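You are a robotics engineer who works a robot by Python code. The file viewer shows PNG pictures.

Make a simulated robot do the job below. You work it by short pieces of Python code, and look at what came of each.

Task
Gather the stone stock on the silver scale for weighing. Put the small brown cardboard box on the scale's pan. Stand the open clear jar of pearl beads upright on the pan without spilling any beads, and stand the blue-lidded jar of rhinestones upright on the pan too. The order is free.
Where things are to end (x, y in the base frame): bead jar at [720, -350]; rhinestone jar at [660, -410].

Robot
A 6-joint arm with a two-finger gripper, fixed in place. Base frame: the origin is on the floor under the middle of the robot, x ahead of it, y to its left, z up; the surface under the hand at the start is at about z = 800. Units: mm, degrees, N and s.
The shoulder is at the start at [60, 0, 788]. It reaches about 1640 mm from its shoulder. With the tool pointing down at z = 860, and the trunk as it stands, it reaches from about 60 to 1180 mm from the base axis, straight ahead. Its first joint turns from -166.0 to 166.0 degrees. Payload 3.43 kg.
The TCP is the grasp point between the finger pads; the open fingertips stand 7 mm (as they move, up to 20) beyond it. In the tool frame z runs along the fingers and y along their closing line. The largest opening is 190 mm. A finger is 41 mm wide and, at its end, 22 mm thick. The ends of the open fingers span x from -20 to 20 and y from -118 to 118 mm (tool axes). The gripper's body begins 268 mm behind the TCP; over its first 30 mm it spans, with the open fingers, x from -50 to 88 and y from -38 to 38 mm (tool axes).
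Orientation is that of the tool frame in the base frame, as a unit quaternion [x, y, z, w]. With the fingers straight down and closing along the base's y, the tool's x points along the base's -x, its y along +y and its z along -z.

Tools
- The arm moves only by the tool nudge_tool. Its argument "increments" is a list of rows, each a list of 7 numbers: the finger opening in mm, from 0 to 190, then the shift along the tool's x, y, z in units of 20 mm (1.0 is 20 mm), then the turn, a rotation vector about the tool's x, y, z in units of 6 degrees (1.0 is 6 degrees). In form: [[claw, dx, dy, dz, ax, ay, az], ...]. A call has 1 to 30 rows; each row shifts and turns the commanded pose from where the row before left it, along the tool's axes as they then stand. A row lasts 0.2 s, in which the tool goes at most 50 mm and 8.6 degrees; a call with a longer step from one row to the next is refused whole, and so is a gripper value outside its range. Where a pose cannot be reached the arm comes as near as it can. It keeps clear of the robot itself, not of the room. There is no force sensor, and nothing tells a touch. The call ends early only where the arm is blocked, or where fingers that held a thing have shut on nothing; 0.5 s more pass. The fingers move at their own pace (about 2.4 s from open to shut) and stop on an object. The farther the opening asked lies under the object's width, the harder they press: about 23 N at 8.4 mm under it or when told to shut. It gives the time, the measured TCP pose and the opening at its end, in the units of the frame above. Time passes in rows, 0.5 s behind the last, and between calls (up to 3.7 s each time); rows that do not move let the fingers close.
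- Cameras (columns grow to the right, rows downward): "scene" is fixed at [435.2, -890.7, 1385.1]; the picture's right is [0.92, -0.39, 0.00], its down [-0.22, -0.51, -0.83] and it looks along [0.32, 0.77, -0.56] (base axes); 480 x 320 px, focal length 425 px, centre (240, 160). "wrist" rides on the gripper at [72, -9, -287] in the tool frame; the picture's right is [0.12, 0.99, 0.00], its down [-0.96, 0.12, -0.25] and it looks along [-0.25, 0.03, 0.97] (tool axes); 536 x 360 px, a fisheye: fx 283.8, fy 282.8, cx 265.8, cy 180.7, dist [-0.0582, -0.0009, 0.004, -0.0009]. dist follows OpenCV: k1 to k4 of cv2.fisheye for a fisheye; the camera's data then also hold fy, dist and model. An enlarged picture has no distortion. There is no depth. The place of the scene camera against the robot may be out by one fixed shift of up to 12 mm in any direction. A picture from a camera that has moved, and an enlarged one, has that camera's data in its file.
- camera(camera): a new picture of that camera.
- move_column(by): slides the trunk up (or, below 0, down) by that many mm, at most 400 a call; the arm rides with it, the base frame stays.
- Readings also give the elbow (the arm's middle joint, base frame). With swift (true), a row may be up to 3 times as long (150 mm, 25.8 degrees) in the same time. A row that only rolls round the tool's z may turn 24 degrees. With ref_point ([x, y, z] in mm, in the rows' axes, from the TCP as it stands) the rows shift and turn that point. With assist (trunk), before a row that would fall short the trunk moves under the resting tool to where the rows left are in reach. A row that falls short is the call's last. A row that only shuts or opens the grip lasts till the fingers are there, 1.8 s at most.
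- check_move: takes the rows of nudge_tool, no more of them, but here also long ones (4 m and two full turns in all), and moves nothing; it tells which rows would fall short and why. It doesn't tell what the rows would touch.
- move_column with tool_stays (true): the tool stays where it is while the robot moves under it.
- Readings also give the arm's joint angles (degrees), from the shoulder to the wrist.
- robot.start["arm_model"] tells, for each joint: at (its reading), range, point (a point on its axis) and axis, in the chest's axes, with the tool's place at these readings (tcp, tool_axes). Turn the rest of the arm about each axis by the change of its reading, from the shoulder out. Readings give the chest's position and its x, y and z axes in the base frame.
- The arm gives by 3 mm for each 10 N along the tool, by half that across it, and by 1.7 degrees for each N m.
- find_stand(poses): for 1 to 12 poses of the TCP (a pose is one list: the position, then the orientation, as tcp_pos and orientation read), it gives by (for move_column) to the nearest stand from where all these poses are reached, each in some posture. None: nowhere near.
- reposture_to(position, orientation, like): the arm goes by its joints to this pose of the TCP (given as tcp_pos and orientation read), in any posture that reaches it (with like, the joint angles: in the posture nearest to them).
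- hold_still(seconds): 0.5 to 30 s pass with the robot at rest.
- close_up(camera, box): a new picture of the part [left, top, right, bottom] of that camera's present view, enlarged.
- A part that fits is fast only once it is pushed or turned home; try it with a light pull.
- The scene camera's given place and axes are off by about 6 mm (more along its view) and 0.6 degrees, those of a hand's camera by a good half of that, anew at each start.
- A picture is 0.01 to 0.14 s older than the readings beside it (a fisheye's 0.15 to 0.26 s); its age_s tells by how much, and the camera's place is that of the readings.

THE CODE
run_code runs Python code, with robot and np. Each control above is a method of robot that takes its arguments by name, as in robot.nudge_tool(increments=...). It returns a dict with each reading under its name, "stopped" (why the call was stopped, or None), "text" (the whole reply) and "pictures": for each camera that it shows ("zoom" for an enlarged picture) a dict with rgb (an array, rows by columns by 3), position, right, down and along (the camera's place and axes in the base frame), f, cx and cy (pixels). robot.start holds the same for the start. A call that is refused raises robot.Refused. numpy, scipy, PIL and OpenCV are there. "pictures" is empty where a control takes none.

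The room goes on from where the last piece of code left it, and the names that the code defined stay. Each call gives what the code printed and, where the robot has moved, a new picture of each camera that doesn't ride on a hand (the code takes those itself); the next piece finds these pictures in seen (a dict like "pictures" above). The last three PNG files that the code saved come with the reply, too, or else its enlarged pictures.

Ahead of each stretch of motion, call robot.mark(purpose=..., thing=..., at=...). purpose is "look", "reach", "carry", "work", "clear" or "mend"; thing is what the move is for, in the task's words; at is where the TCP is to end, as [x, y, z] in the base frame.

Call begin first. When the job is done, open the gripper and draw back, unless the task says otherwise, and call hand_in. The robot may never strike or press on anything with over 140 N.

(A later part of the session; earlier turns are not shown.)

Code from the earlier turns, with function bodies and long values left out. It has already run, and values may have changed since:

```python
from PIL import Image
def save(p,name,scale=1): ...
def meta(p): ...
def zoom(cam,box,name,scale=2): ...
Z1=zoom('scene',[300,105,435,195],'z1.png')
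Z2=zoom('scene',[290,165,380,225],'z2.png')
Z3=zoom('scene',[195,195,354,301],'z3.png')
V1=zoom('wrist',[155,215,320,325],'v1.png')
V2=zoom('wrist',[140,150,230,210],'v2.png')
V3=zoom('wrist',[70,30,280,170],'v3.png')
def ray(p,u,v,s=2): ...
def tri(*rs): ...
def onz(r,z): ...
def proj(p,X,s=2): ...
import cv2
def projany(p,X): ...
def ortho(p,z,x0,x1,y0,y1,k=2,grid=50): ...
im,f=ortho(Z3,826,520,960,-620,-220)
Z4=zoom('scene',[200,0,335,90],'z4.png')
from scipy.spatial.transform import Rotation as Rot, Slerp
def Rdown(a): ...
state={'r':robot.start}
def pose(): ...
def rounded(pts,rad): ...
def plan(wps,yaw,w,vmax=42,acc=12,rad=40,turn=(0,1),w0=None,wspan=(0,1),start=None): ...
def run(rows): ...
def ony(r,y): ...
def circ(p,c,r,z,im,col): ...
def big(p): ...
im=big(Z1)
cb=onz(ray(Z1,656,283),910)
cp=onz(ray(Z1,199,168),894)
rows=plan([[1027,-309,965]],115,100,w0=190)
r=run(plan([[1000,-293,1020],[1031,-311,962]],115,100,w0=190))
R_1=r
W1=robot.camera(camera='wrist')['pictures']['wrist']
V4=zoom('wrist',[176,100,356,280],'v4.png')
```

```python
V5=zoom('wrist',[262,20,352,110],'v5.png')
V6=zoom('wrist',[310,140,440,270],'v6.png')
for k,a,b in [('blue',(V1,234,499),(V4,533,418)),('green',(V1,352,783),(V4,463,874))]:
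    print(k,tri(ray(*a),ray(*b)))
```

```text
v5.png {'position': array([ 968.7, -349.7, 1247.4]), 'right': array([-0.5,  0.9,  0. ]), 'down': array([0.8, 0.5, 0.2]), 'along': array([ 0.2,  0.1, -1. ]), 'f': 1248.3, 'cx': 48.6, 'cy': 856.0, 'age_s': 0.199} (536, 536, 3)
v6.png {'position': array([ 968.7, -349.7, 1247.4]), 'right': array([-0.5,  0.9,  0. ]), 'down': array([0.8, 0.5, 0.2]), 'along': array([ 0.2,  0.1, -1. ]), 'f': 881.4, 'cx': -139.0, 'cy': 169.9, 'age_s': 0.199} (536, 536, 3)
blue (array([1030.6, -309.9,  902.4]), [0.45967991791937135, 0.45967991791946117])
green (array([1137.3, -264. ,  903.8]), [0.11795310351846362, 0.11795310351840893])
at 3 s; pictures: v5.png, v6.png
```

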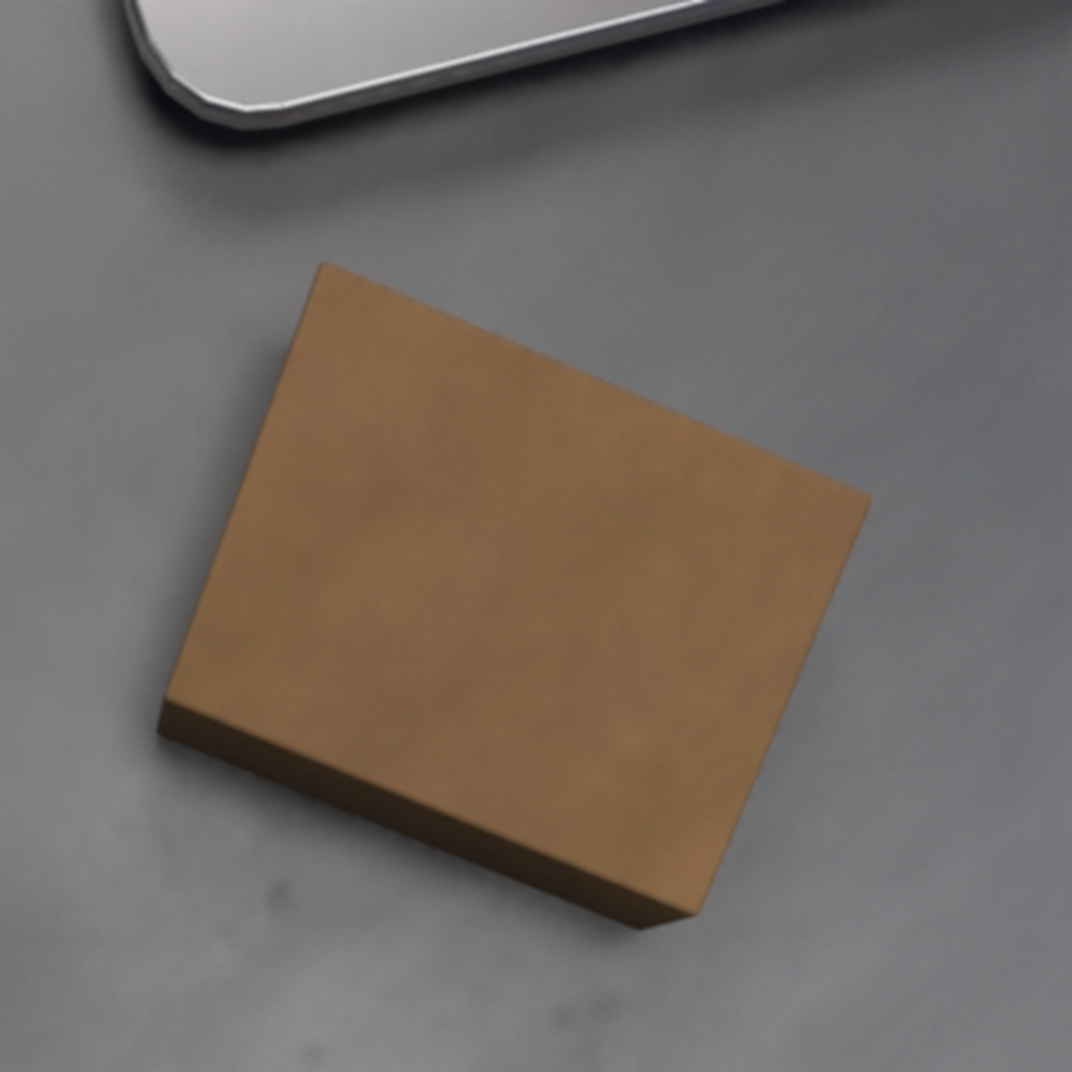

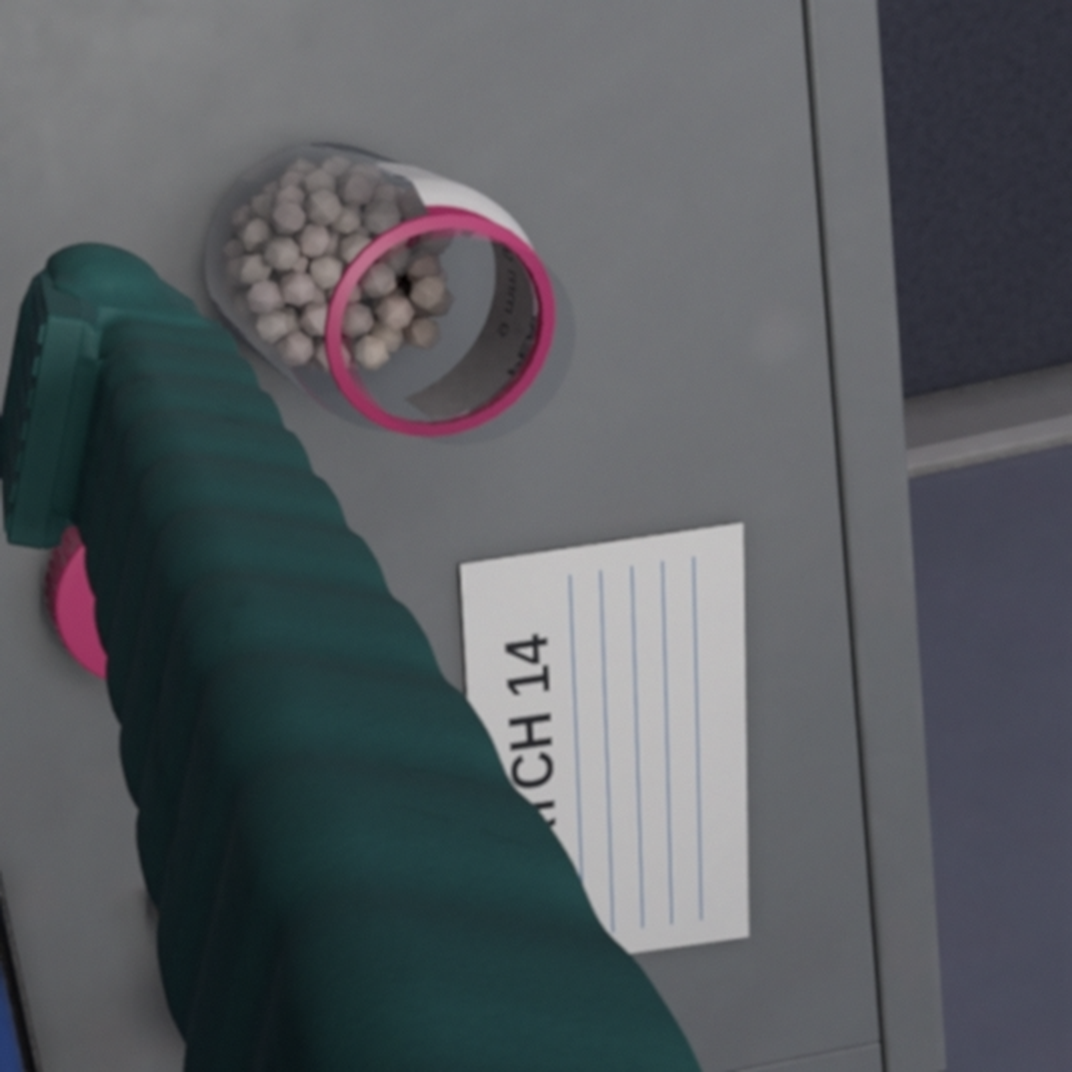

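```python
from scipy.optimize import least_squares
OBS={
'A':[(Z2,163,226),(V2,729,412),(V5,871,496)],
'B':[(Z2,404,116),(V2,775,757),(V5,698,914)],
'C':[(Z2,738,350),(V5,165,696)],
'D':[(Z2,493,476),(V5,322,261)],
'Ab':[(Z2,146,380),(V2,777,372)],
'Bb':[(V2,818,692),(V5,641,931)],
'Cb':[(Z2,706,508),(V5,158,734)],
'blue':[(Z1,656,283),(V1,234,499),(V4,533,418)],
'green':[(Z1,828,147),(V1,352,783),(V4,463,874)],
'ring':[(Z1,199,168),(V1,671,334),(V6,440,324)],
'plid':[(Z1,389,265),(V1,683,483)],
'p1':[(Z1,69,40),(V6,749,936)],
'p2':[(Z1,250,79),(V1,1042,603)],
'p3':[(V1,877,373),(V6,461,564)],
'p4':[(V1,1041,274),(V6,743,522)],
'd1':[(Z3,209,144),(V3,787,566)],
'd2':[(Z3,279,163),(V3,757,594)],
'd3':[(Z3,204,289),(V3,677,496)],
'd4':[(Z3,131,267),(V3,711,467)],
'ink1':[(V1,671,666),(V4,760,927)],
'ink2':[(V1,555,746),(V4,564,967)],
}
def isscene(p): return abs(p['position'][1]+890.7)<1
def corr(p,c):
    e=c[:6] if isscene(p) else c[6:12]
    A=np.stack([p['right'],p['down'],p['along']],1);q=dict(p)
    q['position']=p['position']+A@e[:3];A2=A@Rot.from_rotvec(np.radians(e[3:])).as_matrix()
    q['right'],q['down'],q['along']=A2.T;return q
def BA(level=[['A','B','C','D'],['Ab','Bb','Cb','p1','p2','p3','p4'],['d1','d2','d3','d4']]):
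    ks=list(OBS);x0=np.r_[np.zeros(12),np.concatenate([tri(*[ray(*o) for o in OBS[k]])[0] for k in ks])]
    def res(x):
        c=x[:12];X=dict(zip(ks,x[12:].reshape(-1,3)));out=list(c/np.array([8,8,10,.5,.5,.5,2.5,2.5,3,.3,.3,.3]));cache={}
        for k in ks:
            for p,u,v in OBS[k]:
                if id(p) not in cache: cache[id(p)]=corr(p,c)
                out+=list((proj(cache[id(p)],X[k])-[u,v])/2/p['f']/0.0012)
        for g in level:
            z=np.array([X[k][2] for k in g]);out+=list((z-z.mean())/0.7)
        return np.array(out)
    s=least_squares(res,x0);print('cost',s.cost,len(s.fun),np.round(s.x[:12],2).tolist())
    return s.x[:12],dict(zip(ks,s.x[12:].reshape(-1,3)))
C,X=BA()
for k in X: print(k,X[k])
p,R=pose()
for nm,cc in (('raw',np.zeros(12)),('adj',C)):
  for uv in [(248,586),(783,652),(258,385),(820,455)]:
    print(nm,R.inv().apply(onz(ray(corr(V4,cc),*uv),p[2]+20)-p))
```

```text
cost 7.050896469452006 121 [-5.79, 1.69, 2.89, -0.54, 0.2, 0.12, -0.4, -0.28, -0.47, 0.38, 0.1, -0.25]
A [ 830.7 -295.8  838.2]
B [ 893.9 -283.1  838.2]
C [ 911.3 -371.   838.1]
D [ 848.1 -383.5  838.1]
Ab [ 830.8 -295.8  799.1]
Bb [ 894.  -283.3  798.8]
Cb [ 911.4 -370.8  798.9]
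blue [1029.1 -310.1  898.6]
green [1137.5 -263.3  897.7]
ring [ 959.9 -171.3  880.6]
plid [1059.6 -157.2  811.1]
p1 [1054.6   54.7  799.1]
p2 [1104.6   -2.3  799.1]
p3 [1008.4  -85.8  799.2]
p4 [958.4 -28.3 799.1]
d1 [ 656.5 -307.4  818.2]
d2 [ 672.7 -322.5  817.8]
d3 [ 630.2 -365.7  818. ]
d4 [ 614.1 -348.9  818. ]
ink1 [1146.1 -152.   809.3]
ink2 [1192.4 -196.   806.7]
raw [-20.4 -50.  -20.4]
raw [-21.4  49.1 -19.7]
raw [ 17.1 -51.1 -20.3]
raw [ 16.4  49.7 -19.6]
adj [-18.4 -50.  -20.4]
adj [-19.   49.  -19.7]
adj [ 18.9 -51.3 -20.3]
adj [ 18.7  49.5 -19.6]
at 3 s; pictures: none, as the robot has not moved
```

```python
robot.mark(purpose='reach',thing='blue-lidded jar of rhinestones',at=[1029,-310,846])
r=run(plan([[1029.2,-310,846]],115,100,vmax=32,acc=10))
V7=zoom('wrist',[176,100,356,280],'v7.png')
Z6=zoom('scene',[325,115,475,215],'z6.png')
```

```text
clock: 4.7
tcp_pos: [1028.4, -312.7, 845.0]
orientation: [-0.22, 0.976, 0.0, 0.001]
width: 101.2
joint angles: [17.9, 41.4, 0.0, 56.9, 0.1, 81.6, -43.3]
elbow: [541.0, -154.4, 1286.0]
joints allow a turn about the tool's z of: [210.0, -130.0]
trunk travel left (down, up): [-163.0, 77.0]
chest position: [0.2, -0.5, 788.8]
chest axes: [[1.0, 0.0, -0.0001], [0.0, 1.0, 0.0001], [0.0001, -0.0001, 1.0]]
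stopped None
v7.png {'position': array([ 966.5, -351.6, 1133.2]), 'right': array([-0.5,  0.8, -0. ]), 'down': array([0.8, 0.5, 0.3]), 'along': array([ 0.2,  0.1, -1. ]), 'f': 769.1, 'cx': 267.3, 'cy': 237.7, 'age_s': 0.202} (536, 536, 3)
z6.png {'position': array([ 435.2, -890.7, 1385.1]), 'right': array([ 0.9, -0.4,  0. ]), 'down': array([-0.2, -0.5, -0.8]), 'along': array([ 0.3,  0.8, -0.6]), 'f': 1360.4, 'cx': -272.0, 'cy': 144.0, 'age_s': 0.073} (320, 480, 3)
at 5 s; pictures: scene, v7.png, z6.png
```

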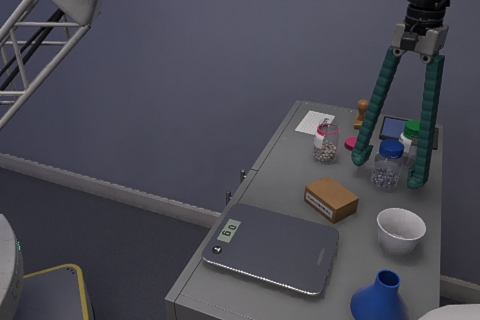

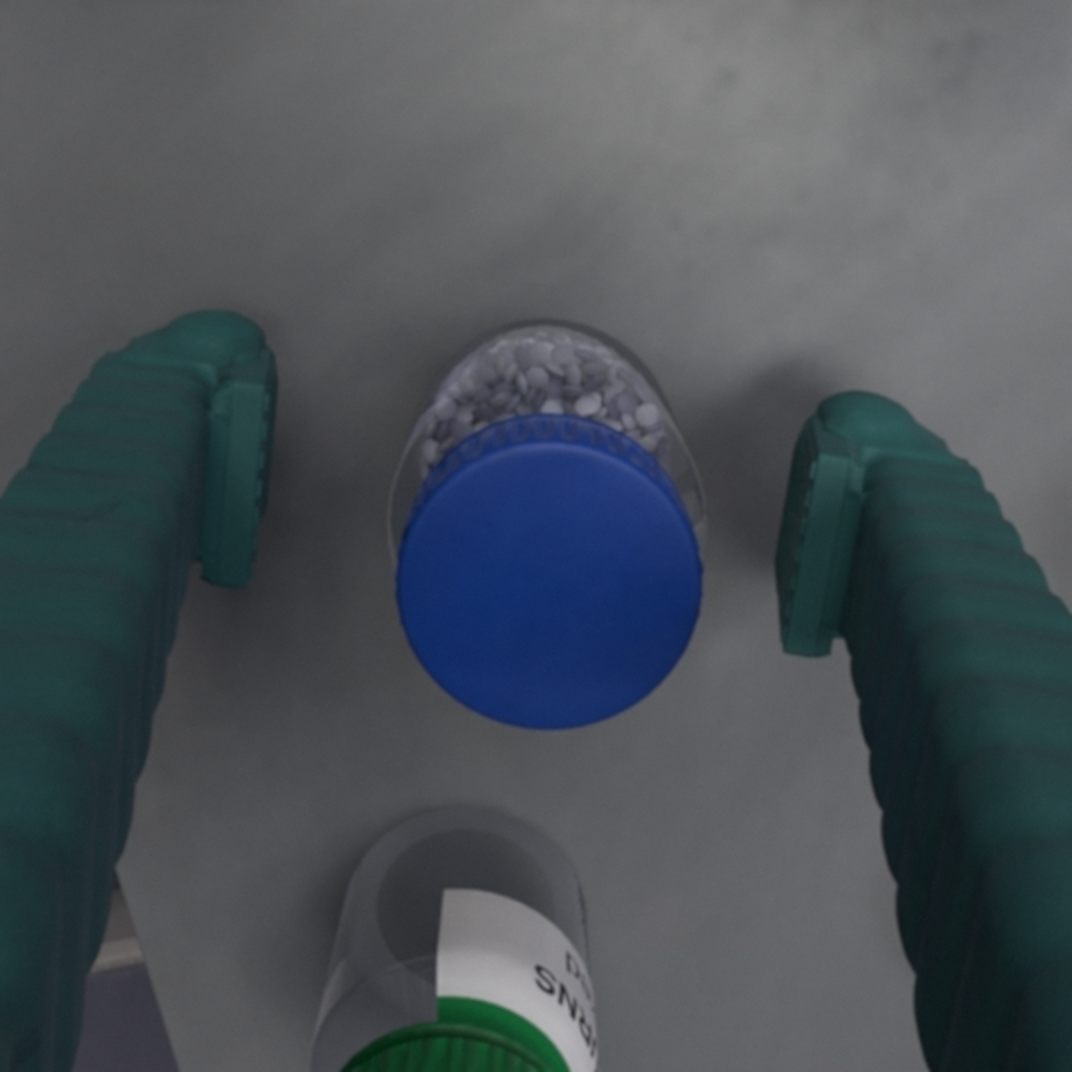

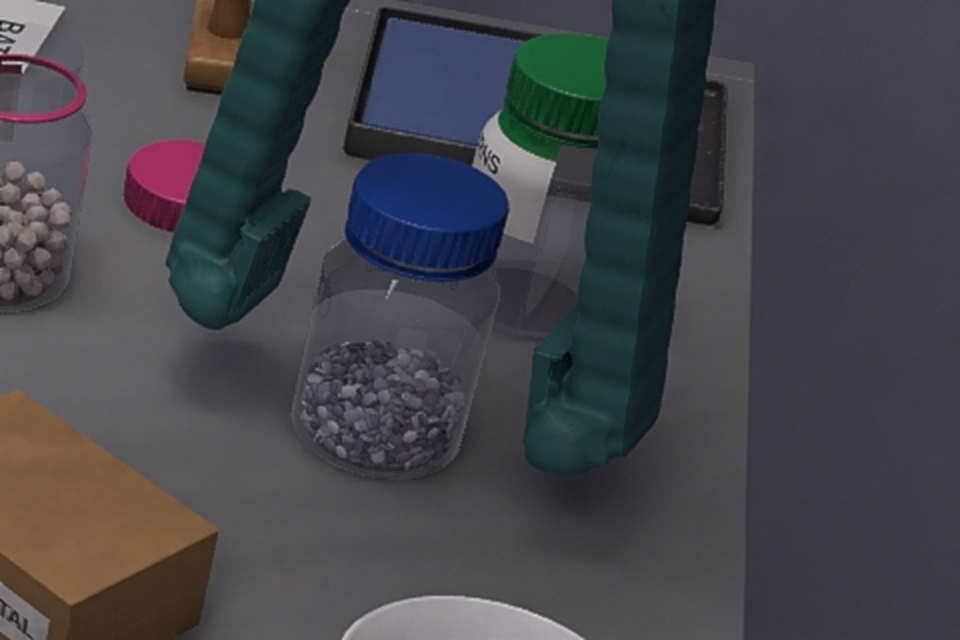

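```python
pm,Rm=np.array(R_1['tcp_pos']),Rot.from_quat(R_1['orientation'])
pc=np.array([1031,-311,962.])+Rdown(115).apply(Rm.inv().apply(np.array([1029.2,-310,846])-pm));Rc=Rdown(115)*Rm.inv()*Rdown(115)
print('cmd if persistent',pc,np.round(Rc.as_quat(),3).tolist())
print('jar',onz(ray(corr(V7,C),549,585),898.6))
state['cmd']=(pc,Rc)
def run(rows):
    r=robot.nudge_tool(increments=rows);state['r']=r
    p,R=state['cmd']
    for w in rows: p=p+R.apply(np.array(w[1:4])*20);R=R*Rot.from_rotvec(np.radians(np.array(w[4:])*6))
    state['cmd']=(p,R)
    print('t',r['clock'],'tcp',r['tcp_pos'],r['orientation'],'w',r['width'],'| cmd',p,np.round(R.as_quat(),3).tolist(),'stopped',r['stopped']);return r
def go(wps,yaw,w,**k): return plan(wps,yaw,w,start=state['cmd'],**k)
robot.mark(purpose='reach',thing='blue-lidded jar of rhinestones',at=[1029,-310,846])
r=run(go([[1029,-309.8,847]],115,80)+[[46,0,0,0,0,0,0]])
G1=r
V8=zoom('wrist',[176,100,356,280],'v8.png')
Z7=zoom('scene',[325,115,475,215],'z7.png')
```

```text
cmd if persistent [1029.5 -312.2  848.1] [-0.218, 0.976, -0.003, 0.002]
jar [1030.5 -308.8  898.6]
t 6.0 tcp [1028.2, -309.5, 845.1] [-0.22, 0.976, 0.0, 0.001] w 56.8 | cmd [1029.  -309.8  847. ] [-0.216, 0.976, 0.0, 0.0] stopped None
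v8.png {'position': array([ 966.9, -349.1, 1131.6]), 'right': array([-0.5,  0.8, -0. ]), 'down': array([0.8, 0.5, 0.3]), 'along': array([ 0.2,  0.1, -1. ]), 'f': 769.1, 'cx': 267.3, 'cy': 237.7, 'age_s': 0.197} (536, 536, 3)
z7.png {'position': array([ 435.2, -890.7, 1385.1]), 'right': array([ 0.9, -0.4,  0. ]), 'down': array([-0.2, -0.5, -0.8]), 'along': array([ 0.3,  0.8, -0.6]), 'f': 1360.4, 'cx': -272.0, 'cy': 144.0, 'age_s': 0.102} (320, 480, 3)
at 6 s; pictures: scene, v8.png, z7.png
```

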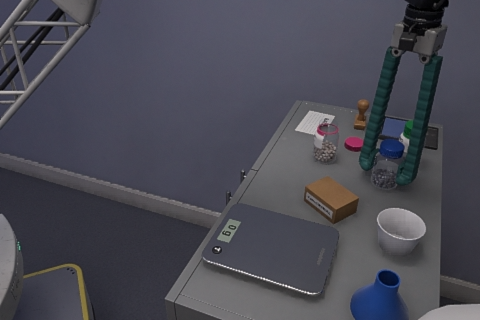

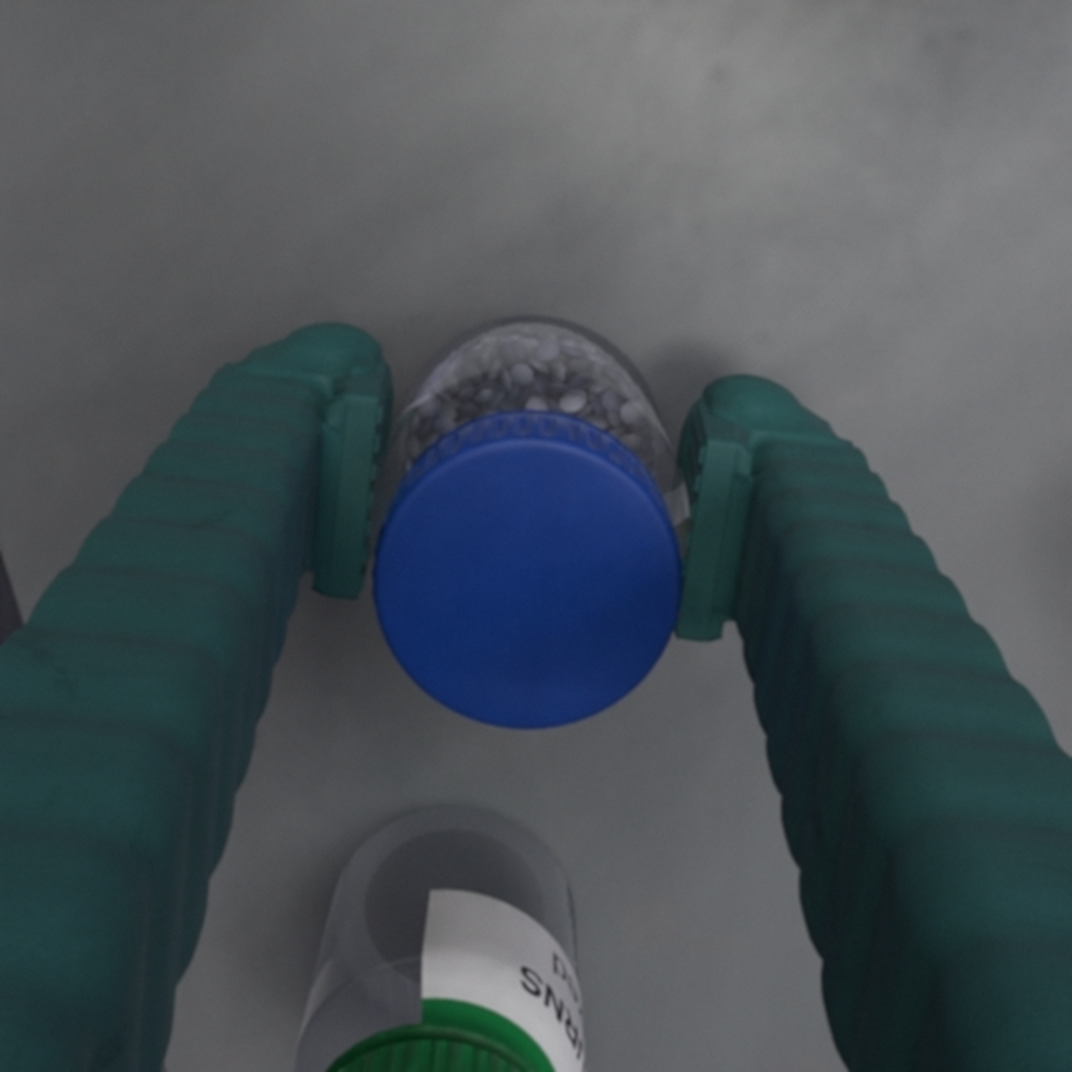

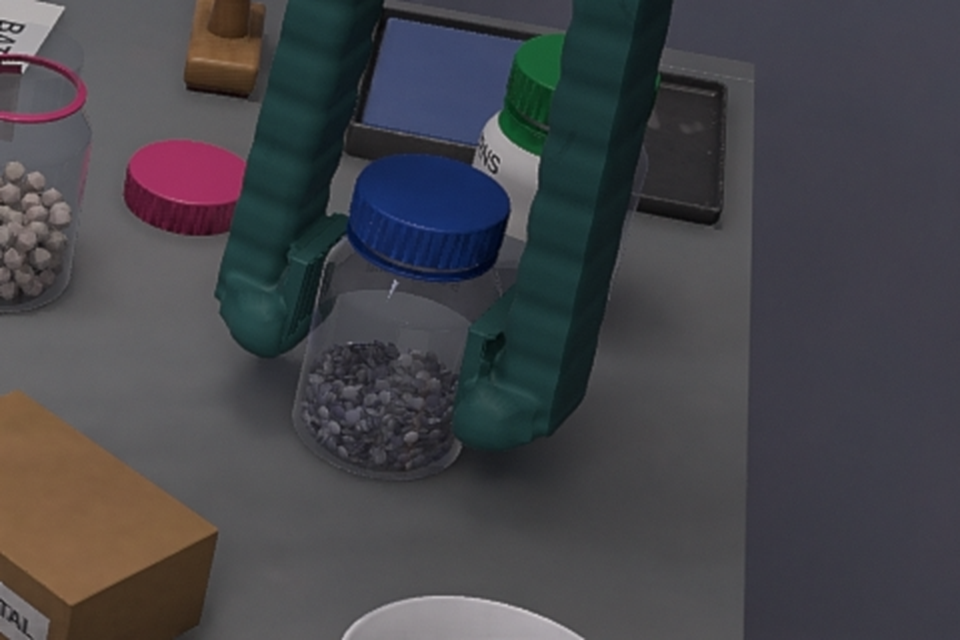

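```python
rows=go([[1029,-309.8,925],[659,-410.5,925],[659,-410.5,865]],115,46,vmax=38,acc=7,rad=50)
print(len(rows),robot.check_move(increments=rows)['text'])
robot.mark(purpose='carry',thing='blue-lidded jar of rhinestones',at=[659,-410,865])
r=run(rows)
V9=zoom('wrist',[196,50,426,280],'v9.png')
Z8=zoom('scene',[195,180,354,301],'z8.png')
```

```text
19 every row is in reach
t 10.2 tcp [658.6, -411.5, 864.2] [-0.22, 0.975, -0.002, -0.002] w 56.8 | cmd [ 659.  -410.5  865. ] [-0.216, 0.976, -0.0, 0.0] stopped None
v9.png {'position': array([ 599. , -449.7, 1152.8]), 'right': array([-0.5,  0.8, -0. ]), 'down': array([0.8, 0.5, 0.2]), 'along': array([ 0.2,  0.1, -1. ]), 'f': 523.0, 'cx': 150.1, 'cy': 311.0, 'age_s': 0.214} (536, 536, 3)
z8.png {'position': array([ 435.2, -890.7, 1385.1]), 'right': array([ 0.9, -0.4,  0. ]), 'down': array([-0.2, -0.5, -0.8]), 'along': array([ 0.3,  0.8, -0.6]), 'f': 1124.3, 'cx': 148.8, 'cy': -52.9, 'age_s': 0.086} (320, 480, 3)
at 10 s; pictures: scene, v9.png, z8.png
```

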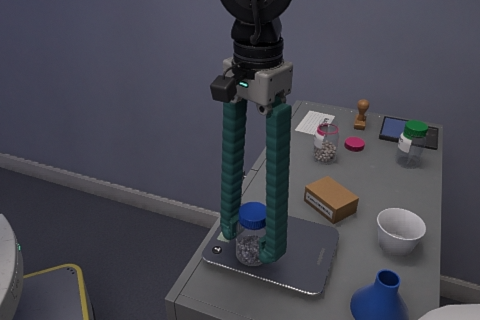

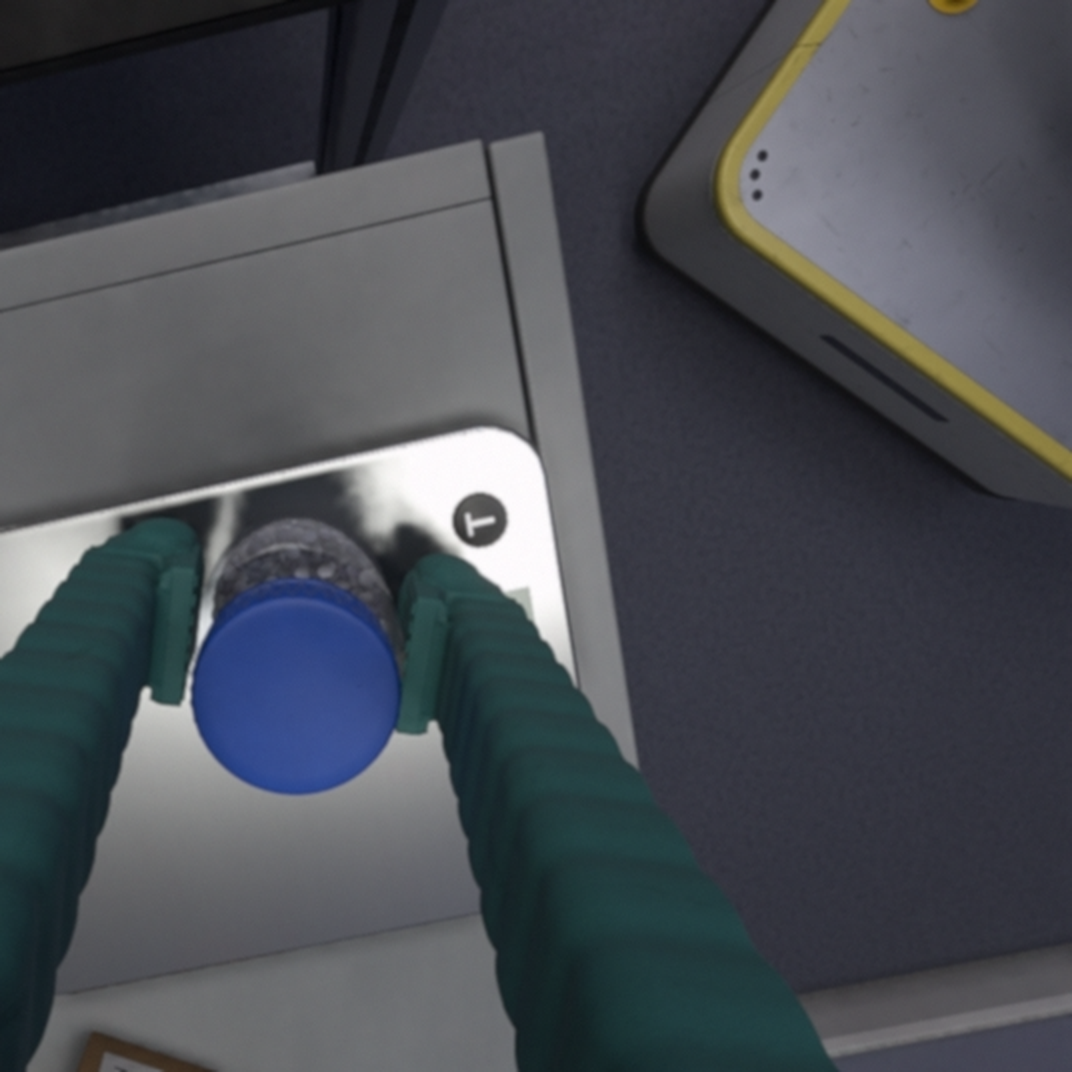

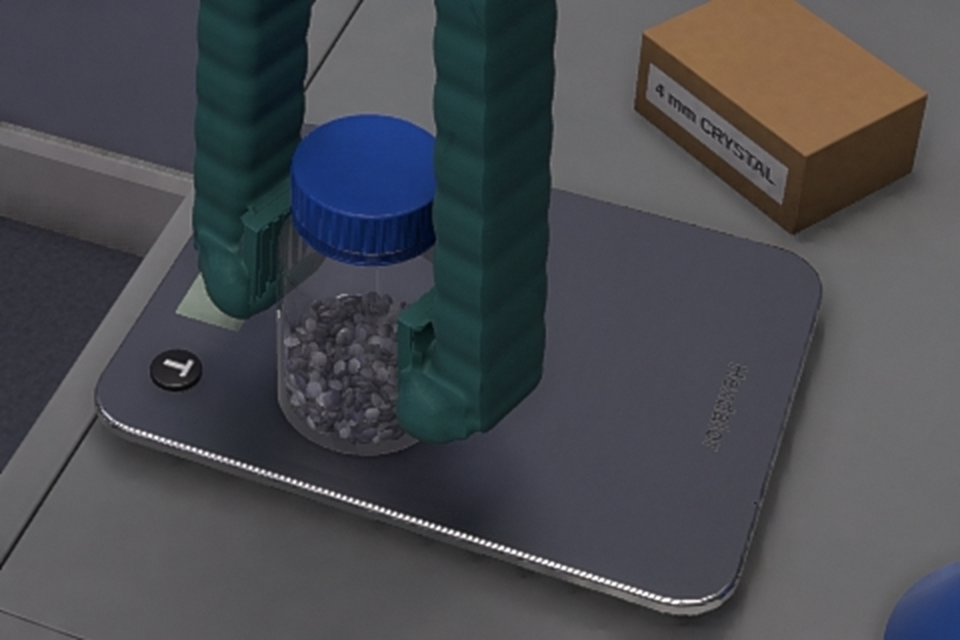

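```python
OBS['T']=[(Z3,133,329),(V3,658,439),(V9,480,520)]
OBS['d4'].append((V9,528,588));OBS['blue'].append((V7,549,585))
OBS['blue2']=[(Z8,370,163),(V9,297,695)]
C,X=BA()
for k in ['A','B','C','D','Ab','blue','ring','d1','d4','T','blue2']: print(k,X[k])
```

```text
cost 14.812478548643353 135 [-0.37, -1.33, 11.82, -0.47, 0.25, -0.34, -0.89, 3.76, 0.91, 0.06, 0.16, -0.44]
A [ 837.7 -293.8  842. ]
B [ 900.2 -281.1  842.3]
C [ 917.8 -367.8  842.2]
D [ 855.4 -380.5  842.1]
Ab [ 837.6 -294.1  803.9]
blue [1033.6 -307.3  904.1]
ring [ 965.  -170.2  884.8]
d1 [ 664.6 -306.2  821.3]
d4 [ 623.1 -347.7  821.2]
T [ 613.6 -373.9  823. ]
blue2 [ 665.9 -409.1  924.8]
at 10 s; pictures: none, as the robot has not moved
```

```python
print([ (n,np.round(globals()[n]['position'],1).tolist(),np.round(globals()[n]['along'],4).tolist()) for n in ['V1','V4','V5','V7','V8','V9']])
def key(p): return tuple(np.round(p['position'],1))
def corr2(p,e):
    A=np.stack([p['right'],p['down'],p['along']],1);q=dict(p)
    q['position']=p['position']+A@e[:3];q['right'],q['down'],q['along']=(A@Rot.from_rotvec(np.radians(e[3:])).as_matrix()).T;return q
# camera in tool frame, averaged
ps=[];As=[]
for p_,r_ in [(V1,robot.start),(V4,R_1),(V8,G1),(V9,state['r'])]:
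    R=Rot.from_quat(r_['orientation']);ps.append(R.inv().apply(p_['position']-r_['tcp_pos']));As.append(R.inv().apply(np.array([p_['right'],p_['down'],p_['along']])));print(ps[-1],np.round(As[-1][2],4).tolist())
A_=np.mean(As,0);TC=dict(V4,position=np.mean(ps,0),right=A_[0],down=A_[1],along=A_[2])
def BA2(level=[['A','B','C','D'],['Ab','Bb','Cb','p1','p2','p3','p4'],['d1','d2','d3','d4']],extra=lambda X:[]):
    ks=list(OBS);ws=sorted({key(o[0]) for k in ks for o in OBS[k] if not isscene(o[0])});n=12+6*len(ws)
    x0=np.r_[np.zeros(n),np.concatenate([tri(*[ray(*o) for o in OBS[k]])[0] for k in ks])]
    sig=np.array([8,8,10,.5,.5,.5,2.5,2.5,3,.3,.3,.3]+[.8,.8,.8,.15,.15,.15]*len(ws))
    def res(x):
        X=dict(zip(ks,x[n:].reshape(-1,3)));out=list(x[:n]/sig);cache={}
        for k in ks:
            for p,u,v in OBS[k]:
                if id(p) not in cache:
                    cache[id(p)]=corr2(p,x[:6]) if isscene(p) else corr2(p,x[6:12]+x[12+6*ws.index(key(p)):][:6])
                out+=list((proj(cache[id(p)],X[k])-[u,v])/2/p['f']/0.0012)
        for g in level:
            z=np.array([X[k][2] for k in g]);out+=list((z-z.mean())/0.5)
        t=corr2(TC,x[6:12]);m=np.mean([onz(ray(t,*uv),-20) for uv in [(248,586),(783,652),(258,385),(820,455)]],0);out+=list(m[:2]/0.7)
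        return np.array(out+list(extra(X)))
    s=least_squares(res,x0);print('cost',s.cost,np.round(s.x[:12],2).tolist())
    return s.x[:12],dict(zip(ks,s.x[n:].reshape(-1,3)))
d=np.array(state['r']['tcp_pos'])-G1['tcp_pos']
ex=lambda X:(X['blue2']-X['blue']-d)/1.2
C,X=BA2(extra=ex)
for k in ['A','B','C','D','Ab','blue','ring','d1','d4','T','blue2']: print(k,X[k])
```

```text
[('V1', [709.9, -181.5, 1362.1], [0.2453, 0.03, -0.969]), ('V4', [968.7, -349.7, 1247.4], [0.2066, 0.1338, -0.9692]), ('V5', [968.7, -349.7, 1247.4], [0.2066, 0.1338, -0.9692]), ('V7', [966.5, -351.6, 1133.2], [0.2128, 0.1323, -0.9681]), ('V8', [966.9, -349.1, 1131.6], [0.2132, 0.131, -0.9682]), ('V9', [599.0, -449.7, 1152.8], [0.2076, 0.1284, -0.9698])]
[  72.4   -9.1 -286.8] [-0.2433, 0.0305, 0.9695]
[  74.5   -8.4 -287.4] [-0.2462, 0.0282, 0.9688]
[  71.8   -9.6 -286.6] [-0.2469, 0.0273, 0.9687]
[  71.6   -9.8 -288.2] [-0.2473, 0.0297, 0.9685]
cost 11.873192983706804 [-4.87, 3.53, 5.63, -0.46, 0.14, -0.21, 1.35, -2.06, 0.18, 0.25, 0.05, -0.43]
A [ 830.8 -295.2  838.5]
B [ 893.8 -282.3  838.5]
C [ 911.3 -369.9  838.5]
D [ 848.5 -382.6  838.5]
Ab [ 830.9 -295.4  799.7]
blue [1028.3 -308.8  900. ]
ring [ 959.  -170.6  881. ]
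d1 [ 657.1 -307.6  817.7]
d4 [ 615.2 -349.2  817.6]
T [ 605.6 -375.6  819.6]
blue2 [ 659.1 -410.2  920. ]
at 10 s; pictures: none, as the robot has not moved
```

```python
r=run([[46,0,0,0.08,0,0,0]])
robot.mark(purpose='clear',thing='blue-lidded jar of rhinestones',at=[659,-410,863])
r=run([[96,0,0,0,0,0,0]])
Z9=zoom('scene',[195,180,354,301],'z9.png')
rows=go([[659,-410.5,985],[960,-171,975],[960,-171,846.5]],115,96,vmax=45,acc=11,rad=50)
print(len(rows),state['path'],robot.check_move(increments=rows)['text'])
if r['width']>88:
    robot.mark(purpose='reach',thing='open clear jar of pearl beads',at=[960,-171,846])
    r=run(rows)
    V10=zoom('wrist',[176,100,356,280],'v10.png')
    Z10=zoom('scene',[195,100,435,300],'z10.png')
```

```text
t 10.7 tcp [660.4, -410.6, 863.2] [-0.22, 0.975, -0.002, -0.002] w 56.8 | cmd [ 659.  -410.5  863.4] [-0.216, 0.976, -0.0, 0.0] stopped None
t 11.9 tcp [660.5, -410.7, 863.1] [-0.22, 0.975, -0.002, -0.002] w 96.0 | cmd [ 659.  -410.5  863.4] [-0.216, 0.976, -0.0, 0.0] stopped None
z9.png {'position': array([ 435.2, -890.7, 1385.1]), 'right': array([ 0.9, -0.4,  0. ]), 'down': array([-0.2, -0.5, -0.8]), 'along': array([ 0.3,  0.8, -0.6]), 'f': 1124.3, 'cx': 148.8, 'cy': -52.9, 'age_s': 0.113} (320, 480, 3)
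18 [[ 659.  -410.5  868.6]
 [ 659.  -410.5  884.4]
 [ 659.  -410.5  910.6]
 [ 659.7 -409.9  947.3]
 [ 678.7 -394.9  980.1]
 [ 711.9 -368.4  983.2]
 [ 745.5 -341.7  982.1]
 [ 779.1 -315.   981. ]
 [ 812.6 -288.3  979.9]
 [ 846.2 -261.5  978.8]
 [ 879.8 -234.8  977.7]
 [ 913.4 -208.1  976.5]
 [ 945.7 -182.4  967.6]
 [ 959.8 -171.1  930.4]
 [ 960.  -171.   893.7]
 [ 960.  -171.   867.5]
 [ 960.  -171.   851.7]
 [ 960.  -171.   846.5]] every row is in reach
t 15.8 tcp [958.4, -171.4, 846.4] [-0.22, 0.975, -0.001, -0.003] w 96.0 | cmd [ 960.  -171.   846.5] [-0.216, 0.976, -0.0, 0.0] stopped None
v10.png {'position': array([ 898.8, -208.9, 1133.9]), 'right': array([-0.5,  0.8, -0. ]), 'down': array([0.8, 0.5, 0.2]), 'along': array([ 0.2,  0.1, -1. ]), 'f': 769.1, 'cx': 267.3, 'cy': 237.7, 'age_s': 0.226} (536, 536, 3)
z10.png {'position': array([ 435.2, -890.7, 1385.1]), 'right': array([ 0.9, -0.4,  0. ]), 'down': array([-0.2, -0.5, -0.8]), 'along': array([ 0.3,  0.8, -0.6]), 'f': 680.2, 'cx': 120.0, 'cy': 96.0, 'age_s': 0.064} (320, 480, 3)
at 16 s; pictures: scene, z9.png, v10.png, z10.png
```

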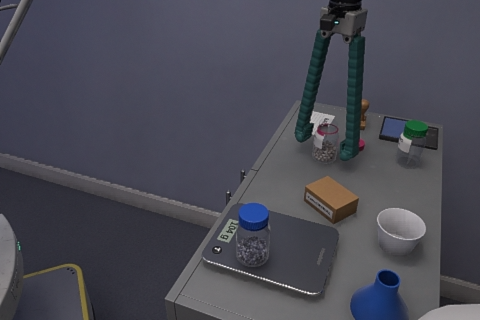

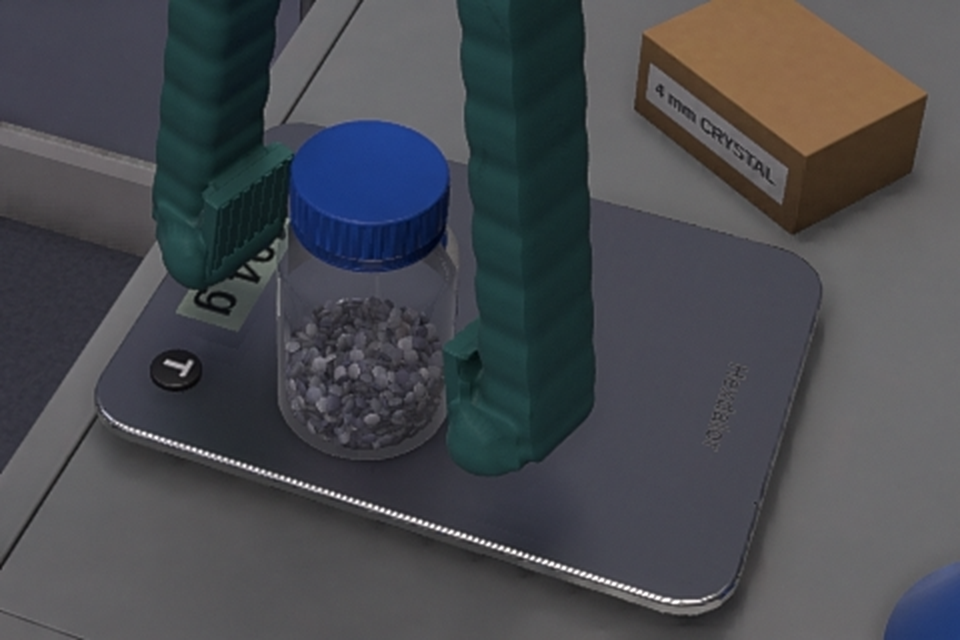

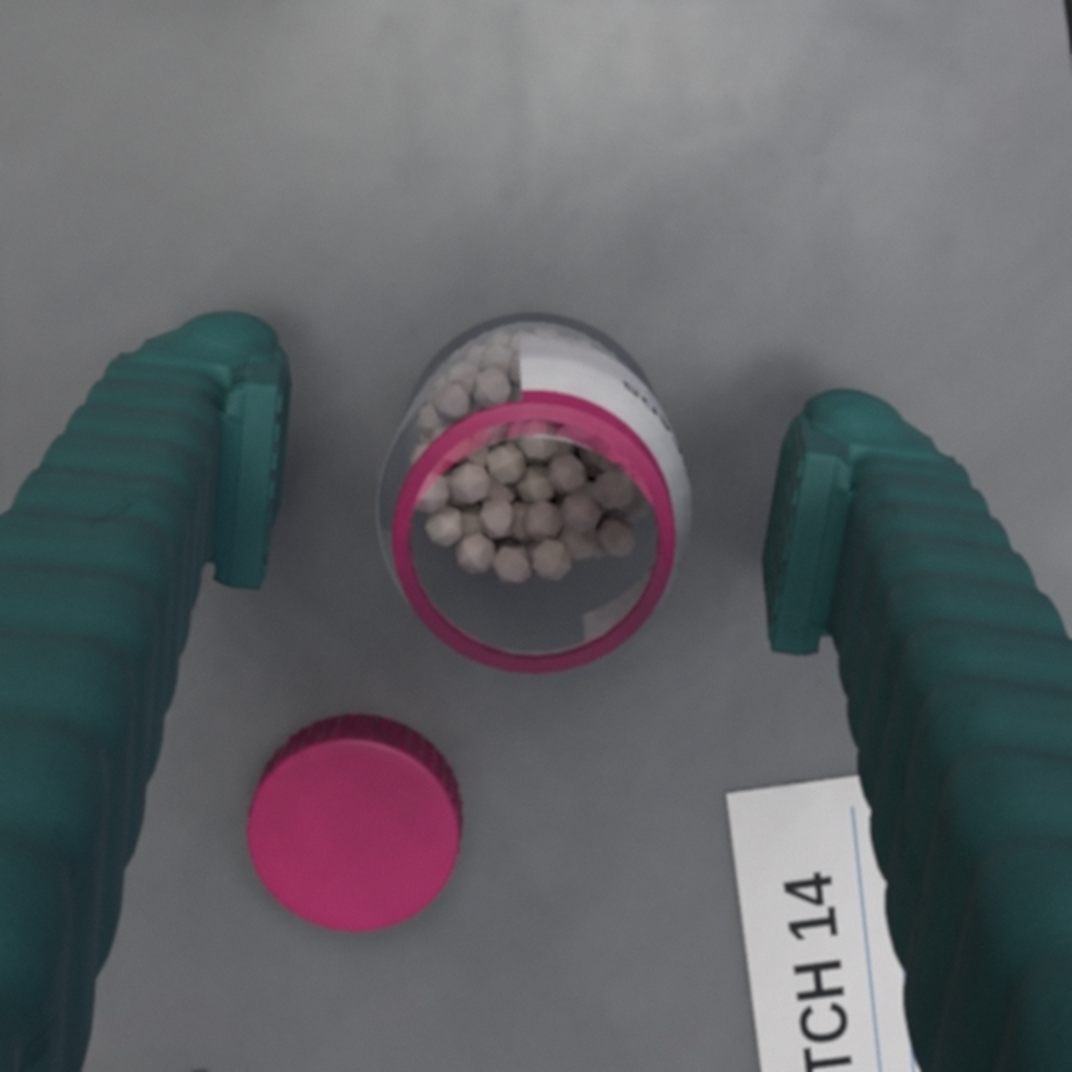

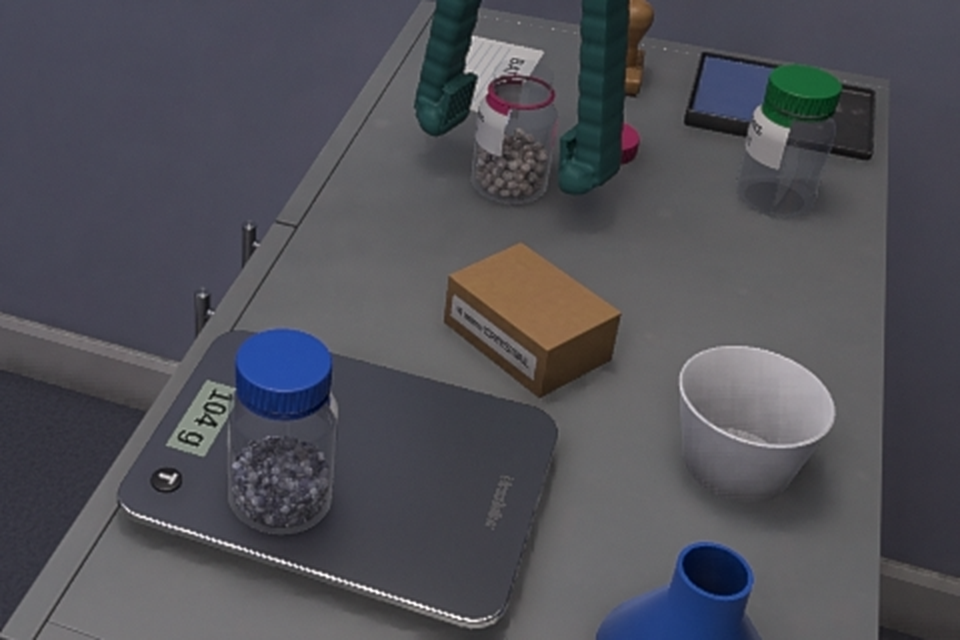

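```python
r=run([[46,0,0,0,0,0,0]]);G2=r
V11=zoom('wrist',[176,100,356,280],'v11.png')
rows=go([[960,-171,918],[720,-350,918],[720,-350,862.3]],115,46,vmax=30,acc=5,rad=45)
print(len(rows),robot.check_move(increments=rows)['text'])
if 54<r['width']<59:
    robot.mark(purpose='carry',thing='open clear jar of pearl beads',at=[720,-350,862])
    r=run(rows)
    V12=zoom('wrist',[146,40,386,280],'v12.png')
    Z11=zoom('scene',[195,170,375,300],'z11.png')
```

```text
t 17.0 tcp [958.5, -171.4, 846.4] [-0.22, 0.975, -0.002, -0.002] w 56.7 | cmd [ 960.  -171.   846.5] [-0.216, 0.976, -0.0, 0.0] stopped None
v11.png {'position': array([ 898.7, -208.9, 1133.8]), 'right': array([-0.5,  0.8, -0. ]), 'down': array([0.8, 0.5, 0.2]), 'along': array([ 0.2,  0.1, -1. ]), 'f': 769.1, 'cx': 267.3, 'cy': 237.7, 'age_s': 0.221} (536, 536, 3)
20 every row is in reach
t 21.3 tcp [719.5, -350.4, 862.3] [-0.22, 0.975, -0.002, -0.002] w 56.7 | cmd [ 720.  -350.   862.3] [-0.216, 0.976, -0.0, 0.0] stopped None
v12.png {'position': array([ 659.5, -389.5, 1151.3]), 'right': array([-0.5,  0.8, -0. ]), 'down': array([0.8, 0.5, 0.2]), 'along': array([ 0.2,  0.1, -1. ]), 'f': 522.0, 'cx': 267.3, 'cy': 321.0, 'age_s': 0.205} (536, 536, 3)
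z11.png {'position': array([ 435.2, -890.7, 1385.1]), 'right': array([ 0.9, -0.4,  0. ]), 'down': array([-0.2, -0.5, -0.8]), 'along': array([ 0.3,  0.8, -0.6]), 'f': 1046.4, 'cx': 129.2, 'cy': -24.6, 'age_s': 0.077} (320, 480, 3)
at 21 s; pictures: scene, v11.png, v12.png, z11.png
```

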